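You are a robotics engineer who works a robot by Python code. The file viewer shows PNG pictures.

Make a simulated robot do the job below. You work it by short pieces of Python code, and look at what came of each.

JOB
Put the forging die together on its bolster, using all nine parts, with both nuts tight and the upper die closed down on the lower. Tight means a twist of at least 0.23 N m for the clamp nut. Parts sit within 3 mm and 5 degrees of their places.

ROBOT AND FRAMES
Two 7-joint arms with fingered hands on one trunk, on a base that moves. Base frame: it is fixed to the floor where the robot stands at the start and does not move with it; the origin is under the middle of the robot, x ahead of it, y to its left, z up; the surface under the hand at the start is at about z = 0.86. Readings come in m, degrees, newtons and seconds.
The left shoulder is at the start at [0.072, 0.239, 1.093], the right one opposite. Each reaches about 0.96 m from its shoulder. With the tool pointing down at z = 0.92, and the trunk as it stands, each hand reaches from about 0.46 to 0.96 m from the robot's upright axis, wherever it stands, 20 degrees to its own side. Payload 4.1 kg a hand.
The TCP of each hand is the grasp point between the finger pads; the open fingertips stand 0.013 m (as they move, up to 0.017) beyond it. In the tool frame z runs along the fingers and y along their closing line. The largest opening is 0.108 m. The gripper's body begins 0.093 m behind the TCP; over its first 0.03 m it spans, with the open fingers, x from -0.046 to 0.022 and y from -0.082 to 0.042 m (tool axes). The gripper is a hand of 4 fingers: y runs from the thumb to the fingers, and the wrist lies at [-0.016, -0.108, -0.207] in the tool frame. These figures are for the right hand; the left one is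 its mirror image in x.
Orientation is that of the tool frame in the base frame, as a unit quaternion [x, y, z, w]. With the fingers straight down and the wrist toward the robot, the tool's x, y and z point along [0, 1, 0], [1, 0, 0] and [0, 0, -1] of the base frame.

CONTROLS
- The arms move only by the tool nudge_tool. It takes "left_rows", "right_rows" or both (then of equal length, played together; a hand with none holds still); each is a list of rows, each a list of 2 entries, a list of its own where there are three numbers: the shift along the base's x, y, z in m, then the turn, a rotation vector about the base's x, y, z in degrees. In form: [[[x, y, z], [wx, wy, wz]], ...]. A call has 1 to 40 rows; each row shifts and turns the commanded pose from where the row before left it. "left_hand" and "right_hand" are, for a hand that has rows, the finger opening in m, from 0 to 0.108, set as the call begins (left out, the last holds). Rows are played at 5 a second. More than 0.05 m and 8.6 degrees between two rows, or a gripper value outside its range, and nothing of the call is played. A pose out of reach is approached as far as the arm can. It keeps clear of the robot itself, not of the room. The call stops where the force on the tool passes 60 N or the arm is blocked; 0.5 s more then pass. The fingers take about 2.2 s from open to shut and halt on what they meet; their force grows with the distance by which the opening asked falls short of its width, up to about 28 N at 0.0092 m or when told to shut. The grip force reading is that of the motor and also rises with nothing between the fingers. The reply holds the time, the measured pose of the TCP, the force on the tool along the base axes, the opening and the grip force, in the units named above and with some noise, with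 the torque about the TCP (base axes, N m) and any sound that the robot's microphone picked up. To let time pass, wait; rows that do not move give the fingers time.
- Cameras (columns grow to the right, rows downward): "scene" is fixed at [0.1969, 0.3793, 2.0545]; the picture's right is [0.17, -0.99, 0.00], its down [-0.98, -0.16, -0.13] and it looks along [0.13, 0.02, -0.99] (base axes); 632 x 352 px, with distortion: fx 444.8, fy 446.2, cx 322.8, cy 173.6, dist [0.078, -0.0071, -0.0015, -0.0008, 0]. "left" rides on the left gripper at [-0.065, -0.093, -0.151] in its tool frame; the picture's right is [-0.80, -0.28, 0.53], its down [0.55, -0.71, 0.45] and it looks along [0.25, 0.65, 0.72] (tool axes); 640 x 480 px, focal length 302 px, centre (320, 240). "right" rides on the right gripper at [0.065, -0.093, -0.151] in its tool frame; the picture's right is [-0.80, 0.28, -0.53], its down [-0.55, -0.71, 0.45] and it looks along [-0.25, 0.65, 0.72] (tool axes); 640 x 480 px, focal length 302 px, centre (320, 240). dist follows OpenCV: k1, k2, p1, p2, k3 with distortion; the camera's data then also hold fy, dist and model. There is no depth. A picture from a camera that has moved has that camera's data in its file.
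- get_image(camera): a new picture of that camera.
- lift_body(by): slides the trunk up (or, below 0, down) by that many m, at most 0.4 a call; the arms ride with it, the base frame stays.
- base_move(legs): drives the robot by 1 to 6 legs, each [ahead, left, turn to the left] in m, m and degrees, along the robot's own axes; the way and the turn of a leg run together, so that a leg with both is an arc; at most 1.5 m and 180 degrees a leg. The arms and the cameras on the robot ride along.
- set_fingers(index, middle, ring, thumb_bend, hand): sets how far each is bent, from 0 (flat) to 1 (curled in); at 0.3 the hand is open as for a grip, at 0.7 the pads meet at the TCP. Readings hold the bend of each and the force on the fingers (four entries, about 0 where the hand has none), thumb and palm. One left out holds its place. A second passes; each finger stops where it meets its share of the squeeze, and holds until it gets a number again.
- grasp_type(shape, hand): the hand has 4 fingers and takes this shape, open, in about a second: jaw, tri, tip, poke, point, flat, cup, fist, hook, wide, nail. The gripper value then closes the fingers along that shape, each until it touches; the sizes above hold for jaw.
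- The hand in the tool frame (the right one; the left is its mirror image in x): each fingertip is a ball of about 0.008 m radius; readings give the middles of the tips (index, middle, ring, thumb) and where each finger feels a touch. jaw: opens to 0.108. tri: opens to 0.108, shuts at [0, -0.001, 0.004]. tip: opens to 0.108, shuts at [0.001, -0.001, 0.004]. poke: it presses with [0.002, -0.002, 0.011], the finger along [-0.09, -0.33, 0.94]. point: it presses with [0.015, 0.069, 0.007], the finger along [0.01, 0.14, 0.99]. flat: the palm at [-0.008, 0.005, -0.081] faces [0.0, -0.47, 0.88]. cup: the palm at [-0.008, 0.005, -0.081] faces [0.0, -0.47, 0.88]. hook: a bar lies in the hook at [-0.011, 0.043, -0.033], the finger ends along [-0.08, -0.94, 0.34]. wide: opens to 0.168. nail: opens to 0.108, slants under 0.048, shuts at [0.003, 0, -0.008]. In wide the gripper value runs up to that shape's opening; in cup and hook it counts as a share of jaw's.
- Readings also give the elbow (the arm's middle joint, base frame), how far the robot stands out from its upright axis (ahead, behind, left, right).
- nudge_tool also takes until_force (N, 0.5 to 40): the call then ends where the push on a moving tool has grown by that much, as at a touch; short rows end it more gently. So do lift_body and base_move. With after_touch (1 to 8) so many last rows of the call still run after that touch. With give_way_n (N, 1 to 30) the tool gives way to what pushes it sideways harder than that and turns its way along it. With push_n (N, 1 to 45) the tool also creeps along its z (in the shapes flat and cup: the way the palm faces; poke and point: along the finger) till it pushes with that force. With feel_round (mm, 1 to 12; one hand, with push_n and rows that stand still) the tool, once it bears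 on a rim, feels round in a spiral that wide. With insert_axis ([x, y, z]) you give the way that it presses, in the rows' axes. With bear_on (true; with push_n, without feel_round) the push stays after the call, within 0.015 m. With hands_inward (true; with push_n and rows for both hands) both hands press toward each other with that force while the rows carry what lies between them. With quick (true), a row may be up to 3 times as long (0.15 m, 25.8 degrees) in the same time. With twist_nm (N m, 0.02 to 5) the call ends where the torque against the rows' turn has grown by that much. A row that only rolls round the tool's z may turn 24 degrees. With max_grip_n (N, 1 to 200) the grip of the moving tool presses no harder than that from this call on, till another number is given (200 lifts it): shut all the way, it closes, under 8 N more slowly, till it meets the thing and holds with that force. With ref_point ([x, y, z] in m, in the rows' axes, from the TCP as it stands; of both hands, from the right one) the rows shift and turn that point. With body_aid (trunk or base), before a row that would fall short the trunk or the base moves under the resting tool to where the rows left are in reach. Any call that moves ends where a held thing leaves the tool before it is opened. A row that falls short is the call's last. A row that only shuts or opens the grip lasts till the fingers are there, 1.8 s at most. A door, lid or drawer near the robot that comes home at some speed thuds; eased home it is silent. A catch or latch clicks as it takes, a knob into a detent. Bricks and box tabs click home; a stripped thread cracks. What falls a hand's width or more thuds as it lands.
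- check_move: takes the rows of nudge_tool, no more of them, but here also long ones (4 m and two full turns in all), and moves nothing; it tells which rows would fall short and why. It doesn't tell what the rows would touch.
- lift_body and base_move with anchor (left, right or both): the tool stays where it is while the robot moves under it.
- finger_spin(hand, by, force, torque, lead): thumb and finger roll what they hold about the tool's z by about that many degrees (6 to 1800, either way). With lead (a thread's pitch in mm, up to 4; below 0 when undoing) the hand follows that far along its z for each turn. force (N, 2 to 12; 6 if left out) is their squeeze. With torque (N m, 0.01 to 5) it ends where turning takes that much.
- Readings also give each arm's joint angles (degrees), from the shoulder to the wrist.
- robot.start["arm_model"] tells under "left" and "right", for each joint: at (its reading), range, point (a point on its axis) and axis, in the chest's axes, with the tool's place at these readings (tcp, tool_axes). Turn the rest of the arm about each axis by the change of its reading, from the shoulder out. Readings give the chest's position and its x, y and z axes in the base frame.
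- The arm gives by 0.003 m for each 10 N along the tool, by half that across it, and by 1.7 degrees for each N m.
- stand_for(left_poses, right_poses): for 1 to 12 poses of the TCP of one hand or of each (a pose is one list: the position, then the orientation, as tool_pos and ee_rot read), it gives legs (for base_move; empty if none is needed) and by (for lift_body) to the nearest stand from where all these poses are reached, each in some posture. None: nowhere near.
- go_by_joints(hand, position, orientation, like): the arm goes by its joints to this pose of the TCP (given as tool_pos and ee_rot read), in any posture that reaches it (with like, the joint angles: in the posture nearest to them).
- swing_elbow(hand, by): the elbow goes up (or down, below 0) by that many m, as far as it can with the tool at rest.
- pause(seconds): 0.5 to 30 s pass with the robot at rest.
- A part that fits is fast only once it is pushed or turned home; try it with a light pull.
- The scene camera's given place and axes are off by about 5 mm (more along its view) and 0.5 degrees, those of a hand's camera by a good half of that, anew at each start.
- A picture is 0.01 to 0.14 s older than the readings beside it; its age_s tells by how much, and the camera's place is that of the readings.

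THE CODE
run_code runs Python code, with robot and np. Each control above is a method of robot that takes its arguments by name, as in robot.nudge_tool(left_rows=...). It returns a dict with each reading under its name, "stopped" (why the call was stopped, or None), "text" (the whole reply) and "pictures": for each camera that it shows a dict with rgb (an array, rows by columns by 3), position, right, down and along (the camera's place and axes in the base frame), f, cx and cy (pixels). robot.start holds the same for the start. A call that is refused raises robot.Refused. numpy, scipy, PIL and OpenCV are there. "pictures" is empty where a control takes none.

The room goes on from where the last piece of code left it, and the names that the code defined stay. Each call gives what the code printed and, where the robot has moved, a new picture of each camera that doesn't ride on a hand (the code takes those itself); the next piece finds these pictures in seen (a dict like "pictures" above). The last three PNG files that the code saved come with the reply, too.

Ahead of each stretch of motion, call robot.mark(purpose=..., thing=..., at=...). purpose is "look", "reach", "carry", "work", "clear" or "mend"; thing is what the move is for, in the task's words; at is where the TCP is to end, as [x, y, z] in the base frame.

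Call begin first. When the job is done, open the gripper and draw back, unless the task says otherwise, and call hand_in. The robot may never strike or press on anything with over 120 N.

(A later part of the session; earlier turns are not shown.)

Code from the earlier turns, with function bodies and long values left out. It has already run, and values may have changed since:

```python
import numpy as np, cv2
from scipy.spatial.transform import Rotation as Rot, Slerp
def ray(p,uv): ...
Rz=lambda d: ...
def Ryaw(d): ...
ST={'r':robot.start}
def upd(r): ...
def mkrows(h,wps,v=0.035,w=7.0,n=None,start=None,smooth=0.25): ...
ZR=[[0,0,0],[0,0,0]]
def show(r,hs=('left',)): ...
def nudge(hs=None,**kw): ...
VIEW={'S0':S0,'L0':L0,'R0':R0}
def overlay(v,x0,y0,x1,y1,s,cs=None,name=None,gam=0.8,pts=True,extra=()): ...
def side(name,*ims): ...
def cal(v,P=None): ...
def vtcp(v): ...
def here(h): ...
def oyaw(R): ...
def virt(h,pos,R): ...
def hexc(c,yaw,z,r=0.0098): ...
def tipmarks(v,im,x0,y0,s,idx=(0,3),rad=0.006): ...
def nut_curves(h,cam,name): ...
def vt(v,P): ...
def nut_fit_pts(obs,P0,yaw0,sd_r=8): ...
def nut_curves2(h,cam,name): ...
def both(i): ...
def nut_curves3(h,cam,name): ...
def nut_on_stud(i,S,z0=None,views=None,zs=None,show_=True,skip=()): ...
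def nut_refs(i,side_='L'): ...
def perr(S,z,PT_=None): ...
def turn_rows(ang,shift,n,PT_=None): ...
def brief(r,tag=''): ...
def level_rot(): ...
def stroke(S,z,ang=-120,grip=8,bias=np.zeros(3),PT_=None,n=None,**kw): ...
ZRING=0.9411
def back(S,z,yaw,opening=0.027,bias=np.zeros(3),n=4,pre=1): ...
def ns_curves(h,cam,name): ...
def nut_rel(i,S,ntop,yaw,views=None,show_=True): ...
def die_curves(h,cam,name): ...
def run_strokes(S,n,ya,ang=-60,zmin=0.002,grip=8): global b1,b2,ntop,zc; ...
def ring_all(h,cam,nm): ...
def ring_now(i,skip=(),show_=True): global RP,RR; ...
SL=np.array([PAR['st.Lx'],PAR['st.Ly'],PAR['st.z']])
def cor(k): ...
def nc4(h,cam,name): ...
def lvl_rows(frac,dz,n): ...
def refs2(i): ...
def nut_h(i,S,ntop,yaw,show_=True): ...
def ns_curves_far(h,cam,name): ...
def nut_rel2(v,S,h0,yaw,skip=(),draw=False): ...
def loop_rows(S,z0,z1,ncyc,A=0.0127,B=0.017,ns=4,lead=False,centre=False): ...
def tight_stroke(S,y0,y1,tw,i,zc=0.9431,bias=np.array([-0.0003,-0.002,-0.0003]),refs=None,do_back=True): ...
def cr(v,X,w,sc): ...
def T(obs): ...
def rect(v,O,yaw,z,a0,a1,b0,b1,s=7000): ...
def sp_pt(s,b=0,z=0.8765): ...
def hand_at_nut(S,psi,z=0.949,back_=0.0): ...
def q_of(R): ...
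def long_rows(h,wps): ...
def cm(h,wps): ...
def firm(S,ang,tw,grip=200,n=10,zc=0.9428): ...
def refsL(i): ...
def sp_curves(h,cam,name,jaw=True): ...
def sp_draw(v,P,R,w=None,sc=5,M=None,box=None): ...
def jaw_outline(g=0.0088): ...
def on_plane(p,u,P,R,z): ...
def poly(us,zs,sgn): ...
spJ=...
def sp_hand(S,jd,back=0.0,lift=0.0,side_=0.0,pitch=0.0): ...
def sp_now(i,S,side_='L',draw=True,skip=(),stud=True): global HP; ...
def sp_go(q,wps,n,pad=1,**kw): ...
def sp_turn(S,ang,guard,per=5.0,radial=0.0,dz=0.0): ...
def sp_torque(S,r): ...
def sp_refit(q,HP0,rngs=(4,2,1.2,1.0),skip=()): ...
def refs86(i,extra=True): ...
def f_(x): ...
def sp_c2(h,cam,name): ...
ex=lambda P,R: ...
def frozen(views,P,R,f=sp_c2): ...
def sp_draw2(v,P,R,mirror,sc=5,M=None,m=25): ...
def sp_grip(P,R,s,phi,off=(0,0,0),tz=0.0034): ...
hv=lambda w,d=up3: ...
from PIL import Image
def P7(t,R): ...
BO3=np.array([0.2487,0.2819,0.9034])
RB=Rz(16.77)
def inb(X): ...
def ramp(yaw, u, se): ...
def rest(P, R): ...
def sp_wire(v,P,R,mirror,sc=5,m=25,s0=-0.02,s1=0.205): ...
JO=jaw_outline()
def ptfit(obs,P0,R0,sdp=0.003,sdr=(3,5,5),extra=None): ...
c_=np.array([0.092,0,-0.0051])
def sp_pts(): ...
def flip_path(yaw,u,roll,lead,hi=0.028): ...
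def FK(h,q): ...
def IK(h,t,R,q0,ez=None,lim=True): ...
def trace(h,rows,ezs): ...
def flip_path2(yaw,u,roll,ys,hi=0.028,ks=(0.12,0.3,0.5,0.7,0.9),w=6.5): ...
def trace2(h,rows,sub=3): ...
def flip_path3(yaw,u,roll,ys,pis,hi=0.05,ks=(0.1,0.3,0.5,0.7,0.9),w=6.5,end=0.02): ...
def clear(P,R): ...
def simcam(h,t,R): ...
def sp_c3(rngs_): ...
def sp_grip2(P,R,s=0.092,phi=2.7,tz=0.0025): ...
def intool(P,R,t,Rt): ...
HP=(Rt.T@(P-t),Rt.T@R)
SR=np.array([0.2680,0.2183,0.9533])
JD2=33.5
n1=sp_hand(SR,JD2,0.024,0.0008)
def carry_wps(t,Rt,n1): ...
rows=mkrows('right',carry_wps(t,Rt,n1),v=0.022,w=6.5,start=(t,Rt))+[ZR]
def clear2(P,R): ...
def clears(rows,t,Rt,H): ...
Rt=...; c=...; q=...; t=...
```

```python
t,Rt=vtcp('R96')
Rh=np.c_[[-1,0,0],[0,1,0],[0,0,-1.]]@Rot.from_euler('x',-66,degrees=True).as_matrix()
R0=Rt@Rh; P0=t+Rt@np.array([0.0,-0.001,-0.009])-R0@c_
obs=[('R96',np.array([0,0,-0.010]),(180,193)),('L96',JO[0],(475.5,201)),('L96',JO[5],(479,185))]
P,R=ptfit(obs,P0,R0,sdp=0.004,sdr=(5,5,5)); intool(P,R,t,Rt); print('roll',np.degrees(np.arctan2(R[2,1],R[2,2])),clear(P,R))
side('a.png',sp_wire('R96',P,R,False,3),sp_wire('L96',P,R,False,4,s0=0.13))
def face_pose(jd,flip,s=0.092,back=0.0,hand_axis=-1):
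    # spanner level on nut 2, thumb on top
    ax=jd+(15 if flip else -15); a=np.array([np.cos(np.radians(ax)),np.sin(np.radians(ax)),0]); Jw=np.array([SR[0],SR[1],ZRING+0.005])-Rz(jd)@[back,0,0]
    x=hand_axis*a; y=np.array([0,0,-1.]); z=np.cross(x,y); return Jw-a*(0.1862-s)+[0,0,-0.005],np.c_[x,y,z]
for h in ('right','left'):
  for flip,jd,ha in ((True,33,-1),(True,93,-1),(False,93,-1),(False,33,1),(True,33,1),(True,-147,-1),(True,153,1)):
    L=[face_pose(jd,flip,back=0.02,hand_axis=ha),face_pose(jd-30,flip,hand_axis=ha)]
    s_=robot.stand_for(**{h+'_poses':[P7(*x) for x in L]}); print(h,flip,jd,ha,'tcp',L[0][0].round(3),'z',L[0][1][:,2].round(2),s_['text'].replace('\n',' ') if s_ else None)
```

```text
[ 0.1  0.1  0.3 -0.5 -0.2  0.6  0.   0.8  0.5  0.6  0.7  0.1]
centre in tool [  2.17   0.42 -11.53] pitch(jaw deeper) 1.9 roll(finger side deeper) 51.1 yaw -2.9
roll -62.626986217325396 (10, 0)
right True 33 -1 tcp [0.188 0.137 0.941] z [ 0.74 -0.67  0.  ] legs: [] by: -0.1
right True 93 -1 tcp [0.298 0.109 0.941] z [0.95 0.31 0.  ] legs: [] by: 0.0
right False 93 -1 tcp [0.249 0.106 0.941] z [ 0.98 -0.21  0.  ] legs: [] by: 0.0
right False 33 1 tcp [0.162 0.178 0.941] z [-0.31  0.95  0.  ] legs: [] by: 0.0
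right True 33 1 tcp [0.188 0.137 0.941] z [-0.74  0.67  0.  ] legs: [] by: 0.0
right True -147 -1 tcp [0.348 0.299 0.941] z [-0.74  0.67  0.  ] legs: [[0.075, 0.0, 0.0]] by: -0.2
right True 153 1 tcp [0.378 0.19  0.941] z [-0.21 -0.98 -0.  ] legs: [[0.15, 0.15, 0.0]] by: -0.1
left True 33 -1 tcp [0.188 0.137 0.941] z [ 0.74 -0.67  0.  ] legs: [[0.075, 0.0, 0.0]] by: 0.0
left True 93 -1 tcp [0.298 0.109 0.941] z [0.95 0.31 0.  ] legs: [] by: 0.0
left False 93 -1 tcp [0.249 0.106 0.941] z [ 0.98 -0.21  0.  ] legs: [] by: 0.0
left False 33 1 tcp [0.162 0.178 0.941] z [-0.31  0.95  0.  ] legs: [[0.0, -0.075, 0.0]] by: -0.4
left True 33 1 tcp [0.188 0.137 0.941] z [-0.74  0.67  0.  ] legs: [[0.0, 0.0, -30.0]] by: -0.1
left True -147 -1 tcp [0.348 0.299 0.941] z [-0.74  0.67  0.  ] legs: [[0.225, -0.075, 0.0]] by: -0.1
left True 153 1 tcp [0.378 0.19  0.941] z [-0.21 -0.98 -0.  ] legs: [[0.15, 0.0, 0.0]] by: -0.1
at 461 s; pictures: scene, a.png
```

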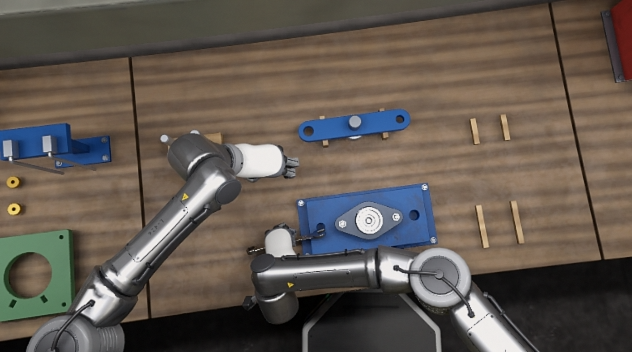

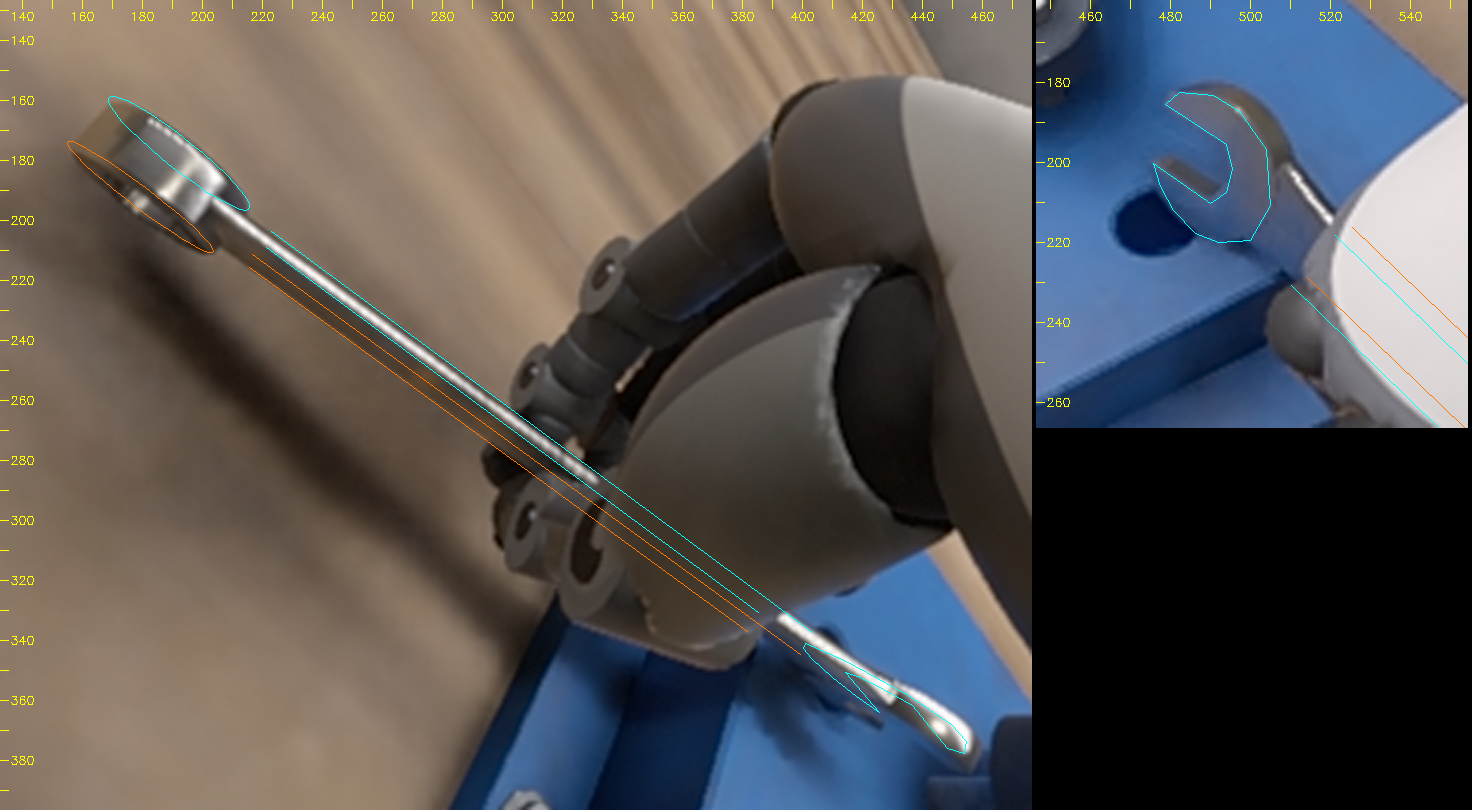

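```python
t,Rt=here('right')
def Rpose(yaw,phi,pitch=0):
    R=Ryaw(yaw); R=Rot.from_rotvec(-R[:,0]*np.radians(phi)).as_matrix()@R
    return R
print(np.abs(Rpose(138,-90)-face_pose(33,True)[1]).max())
def tst(wps,h='right',v=0.03,w=8):
    rows=mkrows(h,wps,v=v,w=w); 
    if len(rows)>40: rows=long_rows(h,wps)
    return len(rows),robot.check_move(**{h+'_rows':rows})['text'].split('\n')[0][:230]
print(tst([(t-Rt[:,2]*0.008+Rt[:,0]*0.015,Rt)]))
up=(t+[0,-0.01,0.06],Rt)
for dz in (0,0.1,0.2):
  for flip,jd in ((True,33),(False,93),(True,93)):
    a=face_pose(jd,flip,0.078,back=0.025); b=face_pose(jd-30,flip,0.078); D=np.array([0,0,dz])
    yw=jd+(15 if flip else -15)+90
    for nm,mid in (('direct',[]),('yaw first',[(np.array([0.15,0.25,1.05])+D,Rpose(yw-20,-20))]),('roll first',[(np.array([0.1,0.3,1.05])+D,Rpose(70,-70))])):
        print(dz,flip,jd,nm,tst([up]+mid+[(a[0]+D+[0,0,0.06],a[1]),(a[0]+D,a[1]),(b[0]+D,b[1])]))
```

```text
2.220446049250313e-16
(1, 'every row is in reach')
0 True 33 direct (29, 'right hand would fall short: row 19, 20, 21, 23, 24, 25, 26, 28 (row 19: joint 7 at its end (1 is at the shoulder); short by 0.011 m and 4.0 degrees; another posture of the arm reaches the last pose; with body_aid the robot looks ')
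0 True 33 yaw first (35, 'right hand would fall short: row 16, 17, 31, 32, 33 (row 16: joint 7 at its end (1 is at the shoulder); short by 0.02 m and 7.0 degrees; another posture of the arm reaches the last pose; with body_aid the robot looks for a place f')
0 True 33 roll first (33, 'right hand would fall short: row 19, 20, 21, 22, 23, 24, 25, 26 (row 19: joint 7 at its end (1 is at the shoulder); short by 0.01 m and 4.0 degrees; another posture of the arm reaches the last pose; with body_aid the robot looks f')
0 False 93 direct (32, "right hand would fall short: row 23, 26, 27, 28, 29, 30, 31 (row 23: the arm would meet the robot's body; short by 0.005 m and 2.0 degrees; another posture of the arm reaches the last pose; with body_aid the robot looks for a plac")
0 False 93 yaw first (40, 'right hand would fall short: row 17, 18, 19, 20, 21 (row 17: joint 7 at its end (1 is at the shoulder); short by 0.012 m and 6.0 degrees; another posture of the arm reaches the last pose; with body_aid the robot looks for a place ')
0 False 93 roll first (37, 'right hand would fall short: row 19, 20, 21, 22, 23, 24, 25, 26, 27, 28, 30 (row 19: joint 7 at its end (1 is at the shoulder); short by 0.016 m and 6.0 degrees; another posture of the arm reaches the last pose; with body_aid the ')
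0 True 93 direct (35, 'right hand would fall short: row 26, 27, 28, 33, 34 (row 26: joint 3, 7 at its end (1 is at the shoulder); short by 0.017 m and 8.0 degrees; another posture of the arm reaches the last pose; with body_aid the robot looks for a pla')
0 True 93 yaw first (5, "right hand would fall short: row 2, 3, 4, 5 (row 2: the arm would meet the robot's body; short by 0.094 m and 61.0 degrees; another posture of the arm reaches the last pose; with body_aid the robot looks for a place from which the")
0 True 93 roll first (5, 'right hand would fall short: row 3, 4, 5 (row 3: joint 7 at its end (1 is at the shoulder); short by 0.241 m and 107.0 degrees; another posture of the arm reaches the last pose; with body_aid the robot looks for a place from which')
0.1 True 33 direct (29, 'right hand would fall short: row 19, 20, 21 (row 19: joint 7 at its end (1 is at the shoulder); short by 0.02 m and 7.0 degrees; another posture of the arm reaches the last pose; with body_aid the robot looks for a place from whic')
0.1 True 33 yaw first (35, 'right hand would fall short: row 15, 16, 17 (row 15: joint 7 at its end (1 is at the shoulder); short by 0.009 m and 3.0 degrees; another posture of the arm reaches the last pose; with body_aid the robot looks for a place from whi')
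0.1 True 33 roll first (33, 'right hand would fall short: row 20, 21, 22, 23, 24, 26 (row 20: joint 6, 7 at its end (1 is at the shoulder); short by 0.016 m and 6.0 degrees; another posture of the arm reaches the last pose; with body_aid the robot looks for a')
0.1 False 93 direct (32, "right hand would fall short: row 22, 23, 27, 28, 29, 30, 31 (row 22: the arm would meet the robot's body; short by 0.018 m and 6.0 degrees; another posture of the arm reaches the last pose; with body_aid the robot looks for a plac")
0.1 False 93 yaw first (40, 'right hand would fall short: row 16, 17, 18, 19, 20, 21 (row 16: joint 7 at its end (1 is at the shoulder); short by 0.005 m and 2.0 degrees; another posture of the arm reaches the last pose; with body_aid the robot looks for a pl')
0.1 False 93 roll first (37, 'right hand would fall short: row 19, 20, 21, 22, 23, 24, 25, 26, 27, 28 (row 19: joint 6, 7 at its end (1 is at the shoulder); short by 0.004 m and 2.0 degrees; another posture of the arm reaches the last pose; with body_aid the r')
0.1 True 93 direct (35, "right hand would fall short: row 26, 28, 30, 31, 32, 33, 34 (row 26: the arm would meet the robot's body; short by 0.005 m and 2.0 degrees; another posture of the arm reaches the last pose; with body_aid the robot looks for a plac")
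0.1 True 93 yaw first (5, 'right hand would fall short: row 2, 3, 4, 5 (row 2: joint 7 at its end (1 is at the shoulder); short by 0.13 m and 66.0 degrees; another posture of the arm reaches the last pose; with body_aid the robot looks for a place from whic')
0.1 True 93 roll first (5, 'right hand would fall short: row 3, 4, 5 (row 3: joint 6, 7 at its end (1 is at the shoulder); short by 0.235 m and 102.0 degrees; another posture of the arm reaches the last pose; with body_aid the robot looks for a place from wh')
0.2 True 33 direct (29, 'right hand would fall short: row 18, 19, 20, 21 (row 18: joint 7 at its end (1 is at the shoulder); short by 0.015 m and 5.0 degrees; another posture of the arm reaches the last pose; with body_aid the robot looks for a place from')
0.2 True 33 yaw first (36, 'right hand would fall short: row 16, 17, 18 (row 16: joint 7 at its end (1 is at the shoulder); short by 0.029 m and 7.0 degrees; another posture of the arm reaches the last pose; with body_aid the robot looks for a place from whi')
0.2 True 33 roll first (35, 'right hand would fall short: row 21, 22, 23, 24, 25, 26 (row 21: joint 6, 7 at its end (1 is at the shoulder); short by 0.004 m and 2.0 degrees; another posture of the arm reaches the last pose; with body_aid the robot looks for a')
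0.2 False 93 direct (32, "right hand would fall short: row 20, 21, 22, 23 (row 20: the arm would meet the robot's body; short by 0.013 m and 4.0 degrees; another posture of the arm reaches the last pose; with body_aid the robot looks for a place from which")
0.2 False 93 yaw first (40, 'right hand would fall short: row 16, 17, 18, 19, 20, 21 (row 16: joint 7 at its end (1 is at the shoulder); short by 0.014 m and 4.0 degrees; another posture of the arm reaches the last pose; with body_aid the robot looks for a pl')
0.2 False 93 roll first (39, 'right hand would fall short: row 21, 22, 23, 24, 25, 26, 27, 28, 29, 30 (row 21: joint 6, 7 at its end (1 is at the shoulder); short by 0.011 m and 4.0 degrees; another posture of the arm reaches the last pose; with body_aid the r')
0.2 True 93 direct (35, "right hand would fall short: row 24, 25, 26, 31, 32, 33, 34 (row 24: the arm would meet the robot's body; short by 0.015 m and 5.0 degrees; another posture of the arm reaches the last pose; with body_aid the robot looks for a plac")
0.2 True 93 yaw first (5, 'right hand would fall short: row 2, 3, 4, 5 (row 2: joint 7 at its end (1 is at the shoulder); short by 0.171 m and 70.0 degrees; another posture of the arm reaches the last pose; with body_aid the robot looks for a place from whi')
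0.2 True 93 roll first (5, 'right hand would fall short: row 3, 4, 5 (row 3: joint 6, 7 at its end (1 is at the shoulder); short by 0.239 m and 104.0 degrees; another posture of the arm reaches the last pose; with body_aid the robot looks for a place from wh')
at 461 s; pictures: scene
```

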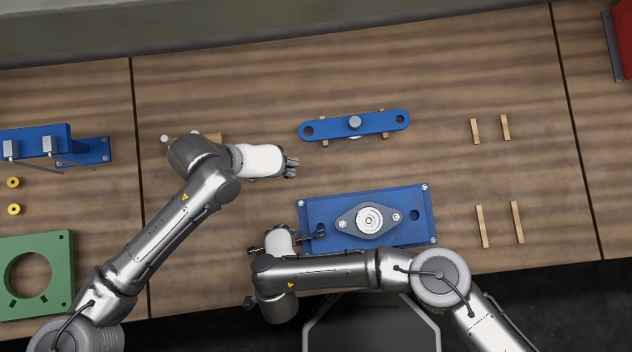

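```python
def postures(h,tp,Rp,n=14,seed=0):
    rg=np.array(robot.start['arm_model'][h]['range']); rs=np.random.RandomState(seed); o=[]
    for k in range(n):
        q,e,el=IK(h,tp,Rp,rg[:,0]+(rg[:,1]-rg[:,0])*(0.15+0.7*rs.rand(7)))
        if e<0.5: o.append((round(el[2],2),q.round(0).tolist(),el.round(2).tolist()))
    for x in sorted(o): print('   ',x)
for dz in (0.1,0.2):
  for jd in (33,3):
    a=face_pose(jd,True,0.078); print(dz,jd,a[0].round(3)); postures('right',a[0]+[0,0,dz],a[1])
print(ST['r']['chest position'])
```

```text
0.1 33 [0.196 0.138 0.941]
    (np.float64(1.01), [2.0, -15.0, -54.0, 98.0, -65.0, -114.0, -99.0], [-0.11, 0.04, 1.01])
    (np.float64(1.01), [2.0, -15.0, -54.0, 98.0, -65.0, -113.0, -99.0], [-0.11, 0.04, 1.01])
    (np.float64(1.01), [3.0, -14.0, -55.0, 98.0, -64.0, -115.0, -98.0], [-0.11, 0.03, 1.01])
    (np.float64(1.01), [3.0, -14.0, -55.0, 98.0, -64.0, -115.0, -98.0], [-0.11, 0.03, 1.01])
    (np.float64(1.02), [-4.0, -20.0, -49.0, 97.0, -73.0, -105.0, -102.0], [-0.15, 0.06, 1.02])
    (np.float64(1.03), [-11.0, -23.0, -43.0, 119.0, 100.0, 99.0, 54.0], [-0.19, 0.07, 1.03])
    (np.float64(1.03), [-8.0, -23.0, -47.0, 96.0, -76.0, -101.0, -103.0], [-0.17, 0.07, 1.03])
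    (np.float64(1.03), [-8.0, -23.0, -47.0, 96.0, -76.0, -101.0, -103.0], [-0.17, 0.07, 1.03])
    (np.float64(1.03), [-8.0, -23.0, -47.0, 96.0, -76.0, -101.0, -103.0], [-0.17, 0.07, 1.03])
    (np.float64(1.32), [84.0, 5.0, -103.0, 99.0, -117.0, 115.0, 167.0], [0.24, 0.07, 1.32])
    (np.float64(1.37), [95.0, 0.0, -113.0, 98.0, -105.0, 102.0, 172.0], [0.23, 0.12, 1.37])
0.1 3 [0.165 0.185 0.941]
0.2 33 [0.196 0.138 0.941]
    (np.float64(1.41), [97.0, 9.0, -99.0, 107.0, -104.0, 115.0, 168.0], [0.25, 0.08, 1.41])
    (np.float64(1.57), [138.0, -10.0, -130.0, 106.0, -71.0, 63.0, 166.0], [0.08, 0.22, 1.57])
0.2 3 [0.165 0.185 0.941]
    (np.float64(1.49), [116.0, -3.0, -119.0, 83.0, -64.0, 94.0, 172.0], [0.18, 0.17, 1.49])
    (np.float64(1.53), [129.0, -10.0, -132.0, 85.0, -48.0, 80.0, 163.0], [0.12, 0.21, 1.53])
[-0.229, 0.1367, 1.3728]
at 461 s; pictures: none, as the robot has not moved
```

```python
for h,flip,jd0,s_ in (('right',True,93.5,0.062),('left',True,33.5,0.075),('left',False,93.5,0.075)):
  for jd in (jd0,jd0-30):
    a=face_pose(jd,flip,s_); print(h,flip,jd,a[0].round(3)); postures(h,a[0],a[1],n=10)
```

```text
right True 93.5 [0.307 0.101 0.941]
    (np.float64(1.04), [8.0, 33.0, -62.0, 114.0, -28.0, -64.0, -109.0], [-0.02, -0.26, 1.04])
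    (np.float64(1.05), [10.0, 35.0, -65.0, 114.0, -28.0, -65.0, -105.0], [-0.01, -0.27, 1.05])
    (np.float64(1.06), [13.0, 36.0, -68.0, 115.0, -27.0, -66.0, -102.0], [0.01, -0.27, 1.06])
    (np.float64(1.1), [26.0, 42.0, -84.0, 115.0, -26.0, -71.0, -87.0], [0.08, -0.28, 1.1])
    (np.float64(1.18), [46.0, 43.0, -108.0, 116.0, -22.0, -77.0, -65.0], [0.18, -0.25, 1.18])
right True 63.5 [0.243 0.097 0.941]
    (np.float64(0.99), [-6.0, 8.0, -55.0, 106.0, -51.0, -82.0, -105.0], [-0.14, -0.12, 0.99])
    (np.float64(0.99), [-4.0, 9.0, -56.0, 107.0, -50.0, -84.0, -103.0], [-0.13, -0.12, 0.99])
    (np.float64(0.99), [-2.0, 10.0, -58.0, 107.0, -49.0, -86.0, -101.0], [-0.12, -0.13, 0.99])
    (np.float64(1.0), [2.0, 16.0, -48.0, 123.0, 142.0, 93.0, 64.0], [-0.07, -0.16, 1.0])
    (np.float64(1.06), [28.0, 26.0, -91.0, 112.0, -22.0, -109.0, -68.0], [0.09, -0.18, 1.06])
    (np.float64(1.08), [34.0, 26.0, -97.0, 114.0, -16.0, -111.0, -60.0], [0.12, -0.17, 1.08])
    (np.float64(1.29), [81.0, 8.0, -123.0, 109.0, -145.0, 100.0, 160.0], [0.25, 0.04, 1.29])
left True 33.5 [0.194 0.135 0.941]
    (np.float64(1.0), [-11.0, 10.0, -30.0, 115.0, -154.0, 52.0, -28.0], [-0.26, 0.42, 1.0])
    (np.float64(1.0), [-5.0, 17.0, -36.0, 115.0, -156.0, 50.0, -16.0], [-0.23, 0.47, 1.0])
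    (np.float64(1.0), [-4.0, 18.0, -37.0, 116.0, -157.0, 49.0, -14.0], [-0.22, 0.48, 1.0])
    (np.float64(1.01), [-23.0, -10.0, -17.0, 114.0, -151.0, 60.0, -58.0], [-0.3, 0.28, 1.01])
    (np.float64(1.03), [9.0, 27.0, -50.0, 117.0, -164.0, 48.0, 10.0], [-0.15, 0.54, 1.03])
    (np.float64(1.03), [9.0, 27.0, -50.0, 117.0, -164.0, 48.0, 10.0], [-0.15, 0.54, 1.03])
    (np.float64(1.06), [22.0, 33.0, -86.0, 117.0, -19.0, -48.0, -122.0], [-0.08, 0.58, 1.06])
    (np.float64(1.12), [38.0, 35.0, -102.0, 116.0, -26.0, -51.0, -99.0], [0.0, 0.59, 1.12])
left True 3.5 [0.163 0.183 0.941]
    (np.float64(1.0), [-7.0, 18.0, -33.0, 126.0, 48.0, -70.0, 136.0], [-0.24, 0.47, 1.0])
    (np.float64(1.01), [-3.0, 23.0, -26.0, 106.0, -116.0, 63.0, -62.0], [-0.22, 0.52, 1.01])
    (np.float64(1.02), [-14.0, -23.0, -5.0, 123.0, 31.0, -104.0, 103.0], [-0.22, 0.22, 1.02])
    (np.float64(1.11), [19.0, 44.0, -59.0, 106.0, -106.0, 32.0, -45.0], [-0.11, 0.64, 1.11])
    (np.float64(1.12), [22.0, 46.0, -63.0, 106.0, -105.0, 29.0, -43.0], [-0.09, 0.65, 1.12])
    (np.float64(1.12), [23.0, 46.0, -64.0, 106.0, -105.0, 28.0, -42.0], [-0.09, 0.65, 1.12])
    (np.float64(1.13), [27.0, 47.0, -69.0, 107.0, -105.0, 25.0, -40.0], [-0.07, 0.66, 1.13])
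    (np.float64(1.21), [48.0, 49.0, -92.0, 108.0, -122.0, 9.0, -8.0], [0.02, 0.66, 1.21])
    (np.float64(1.22), [49.0, 49.0, -93.0, 109.0, -126.0, 9.0, -3.0], [0.03, 0.66, 1.22])
    (np.float64(1.34), [81.0, 33.0, -131.0, 125.0, 140.0, 37.0, 113.0], [0.16, 0.54, 1.34])
left False 93.5 [0.246 0.109 0.941]
    (np.float64(1.0), [11.0, 9.0, -74.0, 102.0, -34.0, -68.0, -116.0], [-0.13, 0.42, 1.0])
    (np.float64(1.0), [11.0, 10.0, -56.0, 113.0, 160.0, 70.0, 43.0], [-0.12, 0.43, 1.0])
    (np.float64(1.0), [12.0, 9.0, -75.0, 102.0, -33.0, -69.0, -115.0], [-0.12, 0.42, 1.0])
    (np.float64(1.02), [20.0, 12.0, -83.0, 103.0, -30.0, -74.0, -105.0], [-0.07, 0.45, 1.02])
    (np.float64(1.04), [26.0, 15.0, -69.0, 112.0, 164.0, 78.0, 61.0], [-0.03, 0.47, 1.04])
    (np.float64(1.09), [43.0, 15.0, -103.0, 105.0, -18.0, -83.0, -80.0], [0.05, 0.47, 1.09])
    (np.float64(1.14), [53.0, 14.0, -113.0, 107.0, -12.0, -86.0, -68.0], [0.1, 0.45, 1.14])
    (np.float64(1.3), [84.0, -2.0, -118.0, 105.0, -164.0, 84.0, 132.0], [0.18, 0.31, 1.3])
left False 63.5 [0.194 0.135 0.941]
    (np.float64(1.0), [-11.0, 10.0, -30.0, 115.0, -154.0, 52.0, -28.0], [-0.26, 0.42, 1.0])
    (np.float64(1.0), [-5.0, 17.0, -36.0, 115.0, -156.0, 50.0, -16.0], [-0.23, 0.47, 1.0])
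    (np.float64(1.0), [-4.0, 18.0, -37.0, 116.0, -157.0, 49.0, -14.0], [-0.22, 0.48, 1.0])
    (np.float64(1.01), [-23.0, -10.0, -17.0, 114.0, -151.0, 60.0, -58.0], [-0.3, 0.28, 1.01])
    (np.float64(1.03), [9.0, 27.0, -50.0, 117.0, -164.0, 48.0, 10.0], [-0.15, 0.54, 1.03])
    (np.float64(1.03), [9.0, 27.0, -50.0, 117.0, -164.0, 48.0, 10.0], [-0.15, 0.54, 1.03])
    (np.float64(1.06), [22.0, 33.0, -86.0, 117.0, -19.0, -48.0, -122.0], [-0.08, 0.58, 1.06])
    (np.float64(1.12), [38.0, 35.0, -102.0, 116.0, -26.0, -51.0, -99.0], [0.0, 0.59, 1.12])
at 461 s; pictures: none, as the robot has not moved
```

```python
tL,RL=vtcp('L92'); p=cal('R92')
def onplane(uv,x):
    d=ray(p,uv)[0]; o=RL.T@(p['position']-tL); d=RL.T@d; return ((o+d*(x-o[0])/d[0])*1e3).round(1)
for nm,uv,x in (('index DIP',(247.8,179.5),-0.0185),('index PIP',(267.8,170.5),-0.0185),('PIP back',(270.5,174.5),-0.016),('MCP back',(301,155),-0.012),('thumb IP',(236,157),-0.009)): print(nm,onplane(uv,x))
side('a.png',overlay('R92',200,20,340,200,6,[],gam=0.7,pts=False))
for (pa,ya),jd in (((np.array([0.15,0.40,1.06]),26),93.5),((np.array([0.18,0.25,1.08]),26),93.5),((np.array([0.2,0.2,1.1]),50),93.5)):
    qa,e,el=IK('right',pa,Ryaw(ya),np.array(ST['r']['right_joint angles']),1.33)
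    a=face_pose(jd,True,0.072,back=0.025); qb,e2,el=IK('right',a[0]+[0,0,0.09],a[1],np.array([10,35,-65,114,-28,-65,-105.]),1.1); print(qa.round(0),e,qb.round(0),e2)
    for k in np.linspace(0,1,7):
        tp,Rp,pts=FK('right',qa+(qb-qa)*k); print('   ',tp.round(3),'z',Rp[:,2].round(2),'x',Rp[:,0].round(2),'elbow',pts[3].round(2))
```

```text
index DIP [-18.5   9.  -11.5]
index PIP [-18.5  20.6 -37.8]
PIP back [-16.   34.9 -37.5]
MCP back [-12.   50.3 -87. ]
thumb IP [ -9.  -24.2 -18.5]
[  84.    6.  -79.  102. -137.   90.  -84.] 0.0021906061110231927 [  20.   43.  -71.  130.  -19.  -78. -102.] 0.002023350088522981
    [0.15 0.4  1.06] z [-0.  0. -1.] x [-0.44  0.9  -0.  ] elbow [0.25 0.07 1.33]
    [0.013 0.399 1.059] z [-0.61  0.15 -0.78] x [-0.42  0.77  0.48] elbow [0.25 0.01 1.27]
    [-0.055  0.403  1.159] z [-0.91  0.36 -0.19] x [0.05 0.57 0.82] elbow [ 0.24 -0.05  1.22]
    [0.006 0.398 1.27 ] z [-0.69  0.58  0.42] x [0.64 0.23 0.73] elbow [ 0.21 -0.12  1.17]
    [0.156 0.352 1.289] z [-0.07  0.7   0.71] x [ 0.92 -0.24  0.32] elbow [ 0.17 -0.18  1.13]
    [0.287 0.245 1.188] z [0.6  0.61 0.52] x [ 0.73 -0.69 -0.03] elbow [ 0.12 -0.24  1.11]
    [0.306 0.085 1.031] z [0.95 0.32 0.  ] x [ 0.32 -0.95  0.  ] elbow [ 0.06 -0.3   1.1 ]
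[  77.   29.  -76.  126. -137.   93.  -86.] 0.003066105689402133 [  20.   43.  -71.  130.  -19.  -78. -102.] 0.002023350088522981
    [0.18 0.25 1.08] z [-0. -0. -1.] x [-0.44  0.9  -0.  ] elbow [ 0.28 -0.08  1.33]
    [0.027 0.271 1.075] z [-0.6   0.15 -0.79] x [-0.44  0.76  0.48] elbow [ 0.26 -0.12  1.27]
    [-0.056  0.298  1.172] z [-0.91  0.35 -0.22] x [0.02 0.56 0.83] elbow [ 0.24 -0.16  1.22]
    [-0.007  0.319  1.284] z [-0.71  0.57  0.4 ] x [0.61 0.23 0.76] elbow [ 0.2  -0.2   1.18]
    [0.141 0.303 1.305] z [-0.1   0.7   0.71] x [ 0.91 -0.23  0.34] elbow [ 0.16 -0.23  1.14]
    [0.279 0.223 1.2  ] z [0.58 0.62 0.52] x [ 0.73 -0.68 -0.02] elbow [ 0.11 -0.26  1.12]
    [0.306 0.085 1.031] z [0.95 0.32 0.  ] x [ 0.32 -0.95  0.  ] elbow [ 0.06 -0.3   1.1 ]
[  70.   46.  -68.  129. -130.   73. -120.] 0.004324088673551416 [  20.   43.  -71.  130.  -19.  -78. -102.] 0.002023350088522981
    [0.2 0.2 1.1] z [-0. -0. -1.] x [-0.77  0.64 -0.  ] elbow [ 0.26 -0.21  1.33]
    [0.064 0.245 1.12 ] z [-0.55  0.26 -0.79] x [-0.64  0.49  0.6 ] elbow [ 0.24 -0.22  1.28]
    [0.008 0.278 1.214] z [-0.82  0.51 -0.25] x [-0.12  0.27  0.96] elbow [ 0.22 -0.24  1.23]
    [0.065 0.29  1.301] z [-0.62  0.7   0.36] x [ 0.47 -0.03  0.88] elbow [ 0.18 -0.25  1.19]
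    [0.192 0.264 1.3  ] z [-0.03  0.76  0.65] x [ 0.78 -0.39  0.49] elbow [ 0.15 -0.27  1.16]
    [0.297 0.193 1.192] z [0.61 0.62 0.49] x [ 0.67 -0.73  0.09] elbow [ 0.1  -0.28  1.12]
    [0.306 0.085 1.031] z [0.95 0.32 0.  ] x [ 0.32 -0.95  0.  ] elbow [ 0.06 -0.3   1.1 ]
at 461 s; pictures: a.png
```

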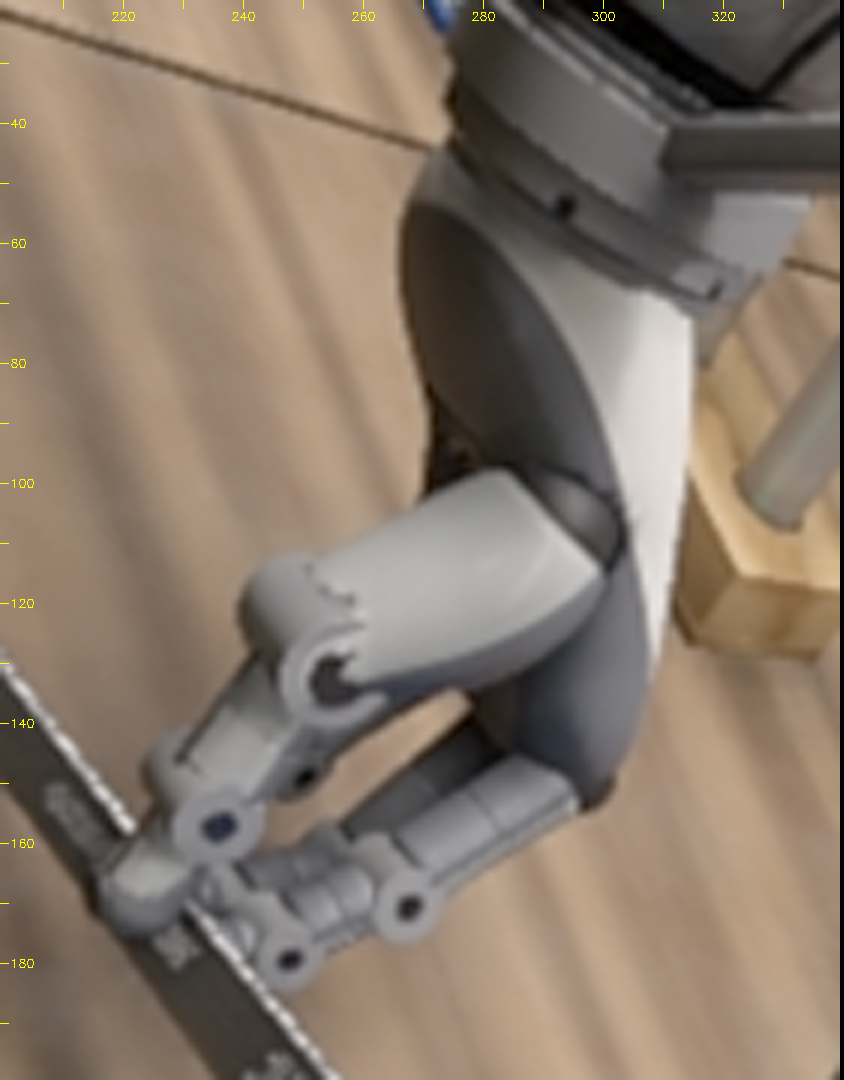

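```python
t,Rt=here('right'); d=Rt@np.array([0.011,0.007,-0.008])
rows=[[(d*k).tolist(),[0,0,0]] for k in (0.45,0.35,0.2)]+[ZR]*2
print(robot.check_move(right_rows=rows)['text'].split('\n')[0])
robot.mark(purpose='mend',thing='spanner',at=(t+d).tolist())
r=nudge(right_rows=rows,right_hand=0.012)
l,q=both(97); t,Rt=vtcp('R97')
side('a.png',overlay('R97',130,130,480,420,3,[],gam=0.7,pts=False),overlay('L97',450,160,640,360,3,[],gam=0.7,pts=False))
```

```text
every row is in reach
t 462.7 stopped: None
right pos [0.1654, 0.4871, 0.899] yaw 25.99 tilt [  5.86 -12.51] F [-0.2, -0.6, 0.3] M [0.01, 0.0, -0.01] open 0.0119 grip 0.2
   ff [0.2, 0.1, 0.0, 0.0, 0.5, 0.1] tips [[0.0086, 0.0121, 0.0042], [-0.0093, 0.0123, 0.0035], [-0.0274, -0.0064, -0.0658], [0.0009, -0.0114, 0.0025]] 
   q [72.7, -17.9, -86.9, 58.8, -149.3, 82.3, -100.3] elbow [0.1356, 0.173, 1.2331]
  | right_touch: [-, -, -, [-0.0008, -0.0052, -0.0031]]
  | right joints allow a turn about the tool's z of: [0.0, -60.0]
L97 tcp [0.3119 0.521  1.0583] vs reading (mm) [-0.1  0.1  0.4] deg [0.07 0.01 0.01] sd 0.0
R97 tcp [0.1659 0.4881 0.8992] vs reading (mm) [0.5 1.  0.2] deg [ 0.06 -0.02  0.06] sd 0.0
at 463 s; pictures: scene, a.png
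```

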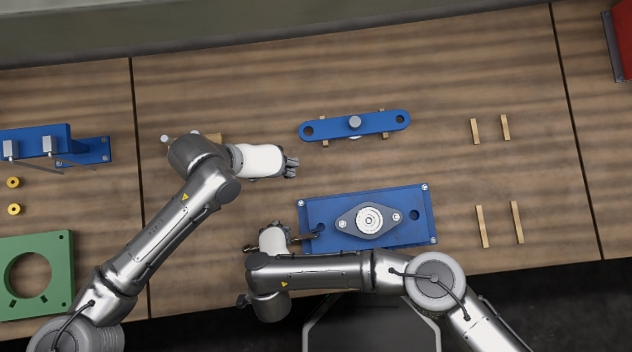

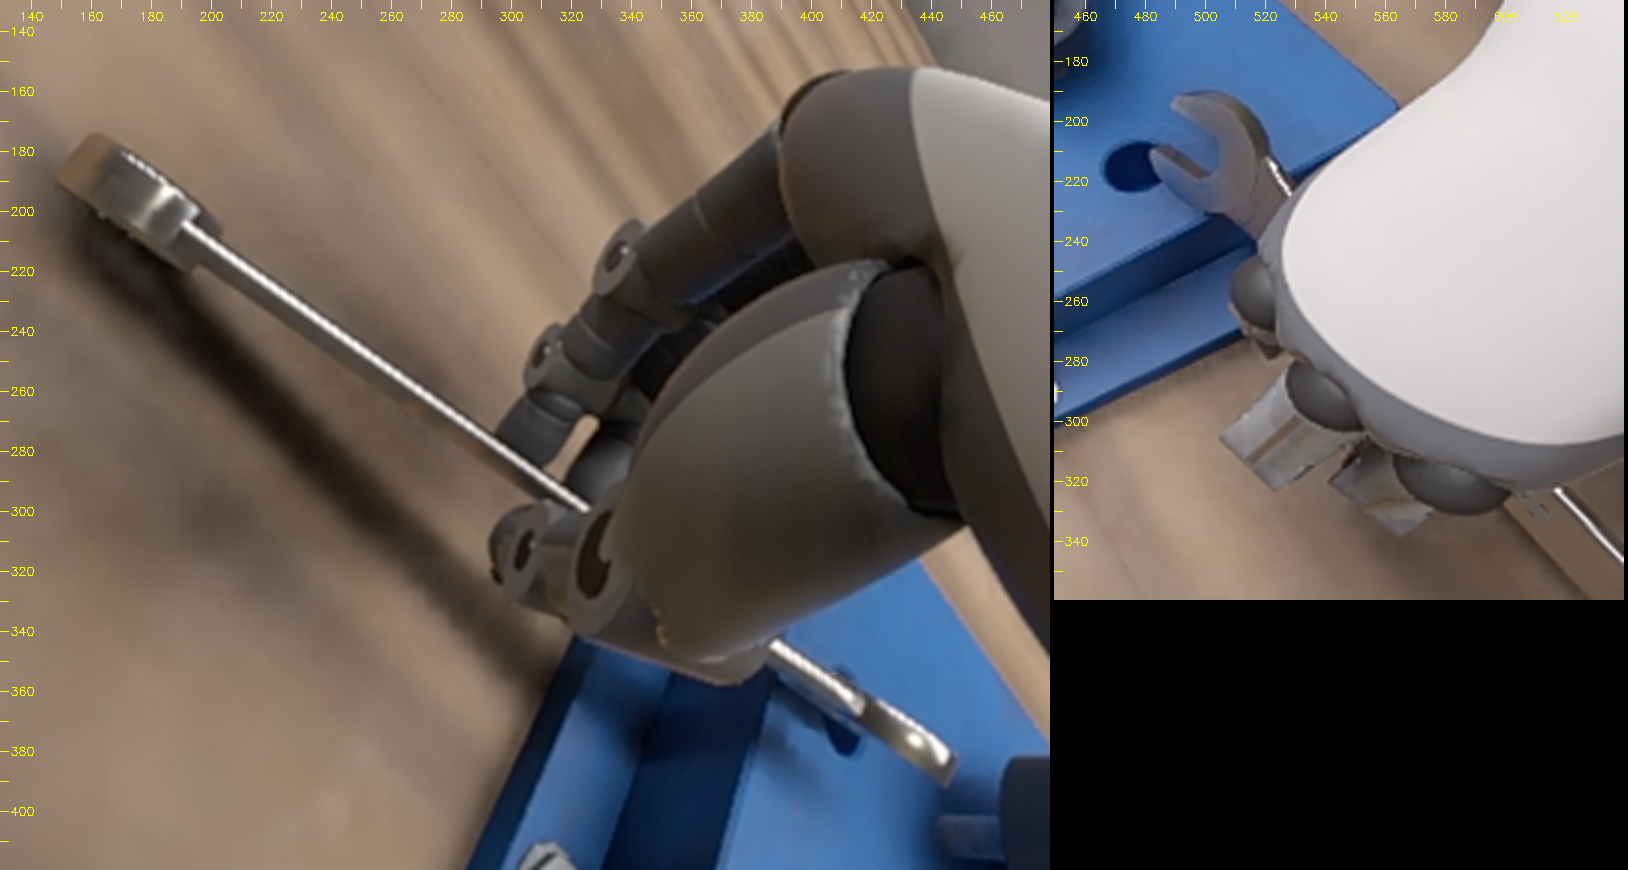

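```python
R0=Rt@np.c_[[-1,0,0],[0,1,0],[0,0,-1.]]@Rot.from_euler('x',-60,degrees=True).as_matrix(); P0=t+Rt@np.array([0.003,-0.001,-0.006])-R0@c_
obs=[('R97',np.array([0,0,-0.010]),(171,204)),('R97',np.array([0,0,0.0]),(183,191.5)),('L97',JO[0],(481.5,210.5)),('L97',JO[5],(488.5,194.5)),('R97',JO[5],(448.5,384))]
P,R=ptfit(obs,P0,R0,sdp=0.006,sdr=(6,5,5)); intool(P,R,t,Rt); print('roll',np.degrees(np.arctan2(R[2,1],R[2,2])),clear(P,R))
side('a.png',sp_wire('R97',P,R,False,3),sp_wire('L97',P,R,False,4,s0=0.13))
```

```text
[ 0.2  0.9 -0.4 -1.1 -0.1 -3.  -0.5 -2.4 -2.1 -2.1 -0.2  0.2 -0.3  1.   0.5 -0.9]
centre in tool [ 4.91 -1.75 -4.31] pitch(jaw deeper) -2.4 roll(finger side deeper) 46.4 yaw -4.4
roll -53.17173716360715 (1, 4)
at 463 s; pictures: a.png
```

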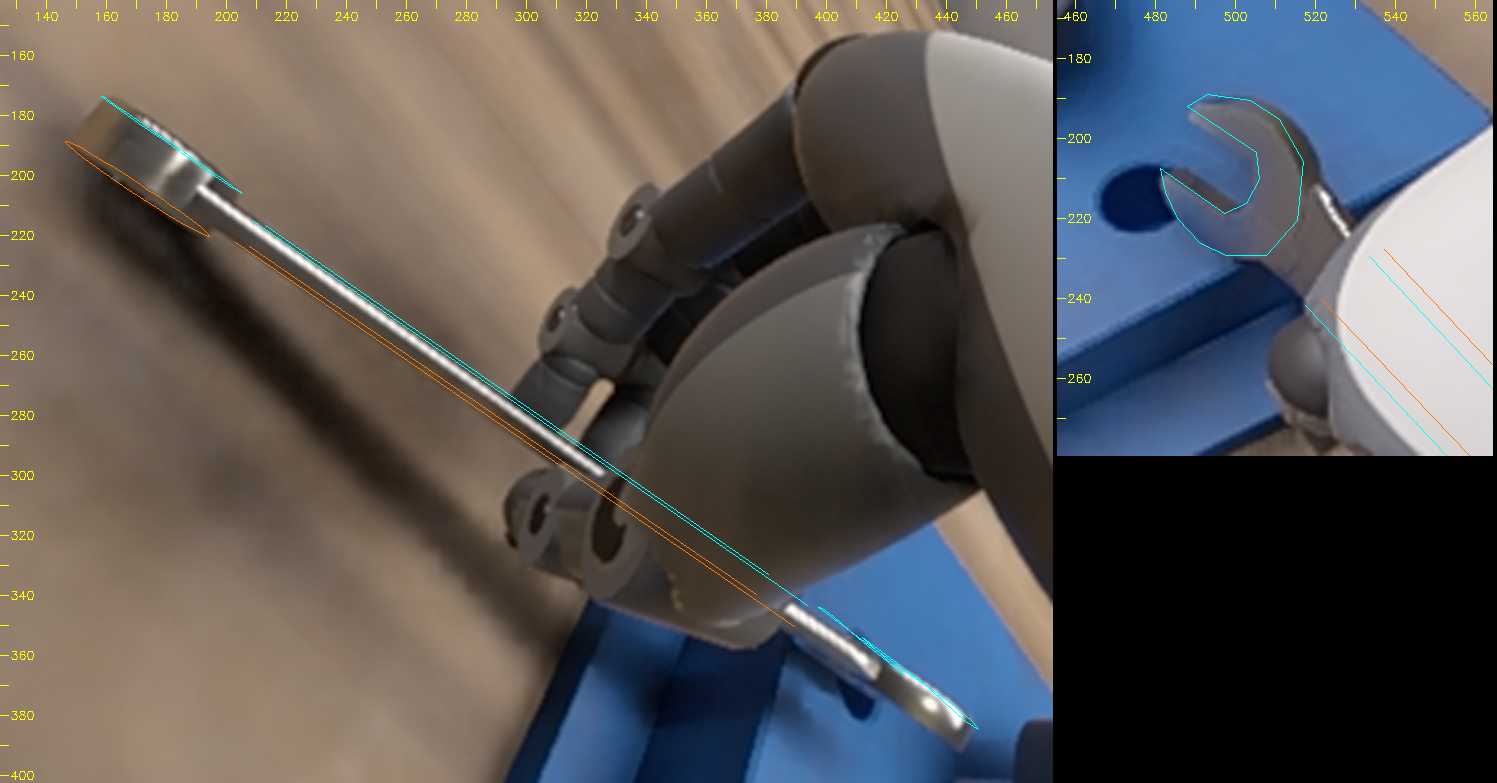

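```python
print(ST['r']['right_bend'])
b=ST['r']['right_bend']
r=upd(robot.set_fingers(index=round(b[0]-0.055,3),middle=round(b[1]-0.055,3),hand='right')); show(r,['right']); print(r['right_bend'])
l,q=both(98); t,Rt=vtcp('R98')
side('a.png',sp_wire('R98',P,R,False,3),sp_wire('L98',P,R,False,4,s0=0.13))
```

```text
[0.67, 0.68, 0.99, 0.66]
t 463.5 stopped: None
right pos [0.1654, 0.4871, 0.899] yaw 25.99 tilt [  5.86 -12.51] F [-1.2, -0.5, 0.6] M [-0.02, 0.02, -0.01] open 0.0158 grip 0.5
   ff [0.0, 0.0, 0.0, 0.0, 0.4, 0.0] tips [[0.0081, 0.0197, 0.0045], [-0.0092, 0.0186, 0.0036], [-0.0274, -0.0064, -0.0658], [0.0011, -0.0097, 0.0018]] 
   q [72.7, -17.9, -86.9, 58.8, -149.3, 82.3, -100.3] elbow [0.1356, 0.173, 1.2331]
  | right_touch: [-, -, -, [-0.0006, -0.004, -0.0032]]
[0.62, 0.62, 0.99, 0.66]
L98 tcp [0.3119 0.521  1.0583] vs reading (mm) [-0.1  0.1  0.3] deg [0.07 0.01 0.01] sd 0.0
R98 tcp [0.166  0.488  0.8993] vs reading (mm) [0.6 0.9 0.3] deg [ 0.05 -0.02  0.05] sd 0.0
at 464 s; pictures: scene, a.png
```

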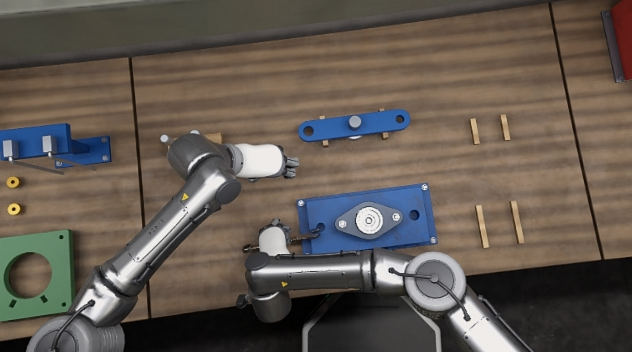

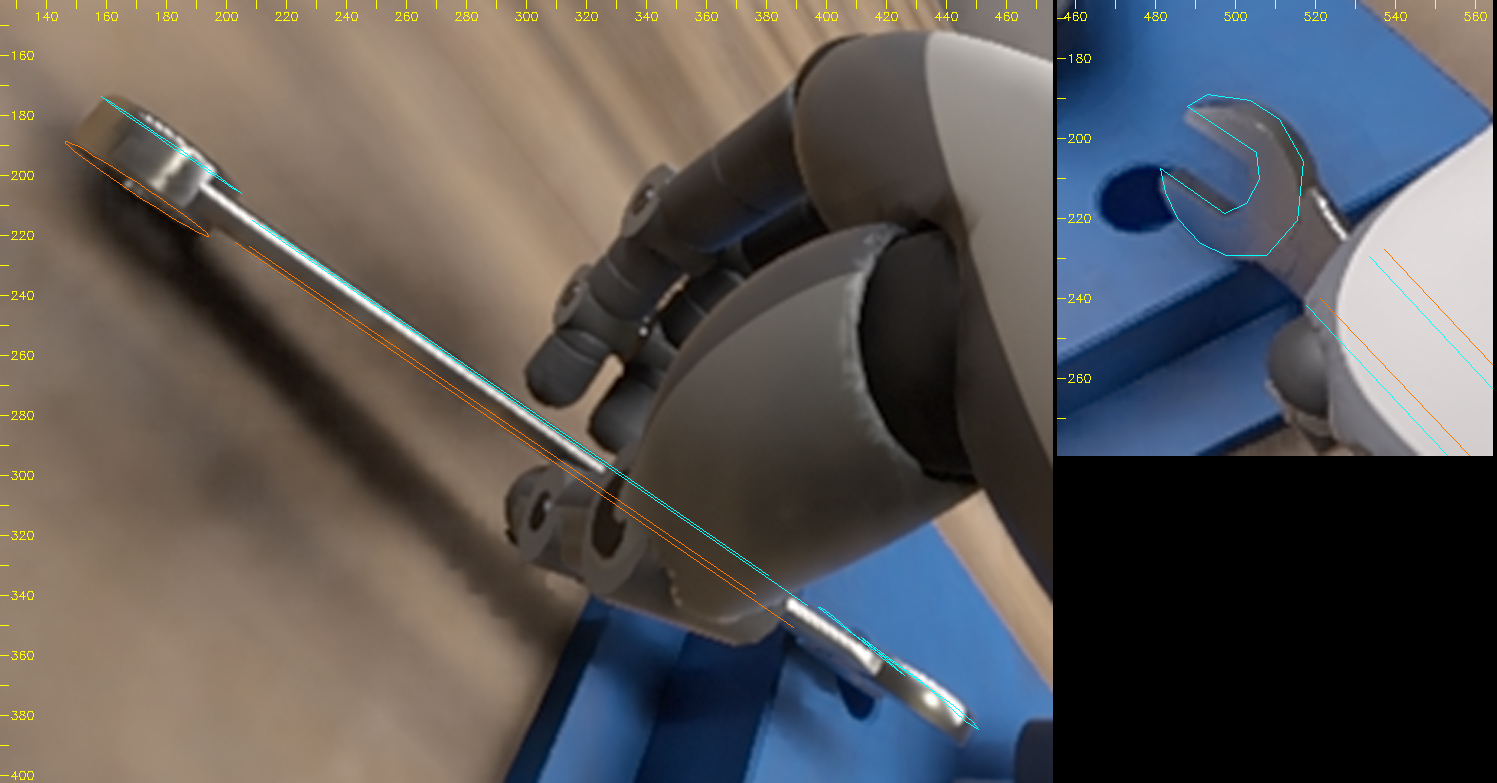

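```python
d=Rt@np.array([0.0,0.0,-0.009])
r=nudge(right_rows=[[(d*k).tolist(),[0,0,0]] for k in (0.3,0.4,0.3)])
l,q=both(99); t,Rt=vtcp('R99')
side('a.png',sp_wire('R99',P,R,False,3),sp_wire('L99',P,R,False,4,s0=0.13))
```

```text
t 464.4 stopped: None
right pos [0.1641, 0.4901, 0.9077] yaw 25.99 tilt [  5.86 -12.51] F [0.2, -0.1, -0.5] M [0.02, 0.03, -0.01] open 0.0158 grip 0.3
   ff [0.1, 0.1, 0.1, 0.0, 0.1, 0.0] tips [[0.0081, 0.0197, 0.0045], [-0.0092, 0.0186, 0.0036], [-0.0274, -0.0064, -0.0658], [0.0011, -0.0097, 0.0018]] 
   q [73.8, -17.5, -86.3, 60.0, -148.5, 83.3, -100.2] elbow [0.1385, 0.1718, 1.2391]
  | right joints allow a turn about the tool's z of: [0.0, -60.0]
L99 tcp [0.3119 0.5209 1.0583] vs reading (mm) [-0.1  0.1  0.3] deg [0.07 0.01 0.  ] sd 0.0
R99 tcp [0.1635 0.4891 0.9099] vs reading (mm) [-0.6 -1.   2.2] deg [ 0.05 -0.07 -0.  ] sd 0.0
at 464 s; pictures: scene, a.png
```

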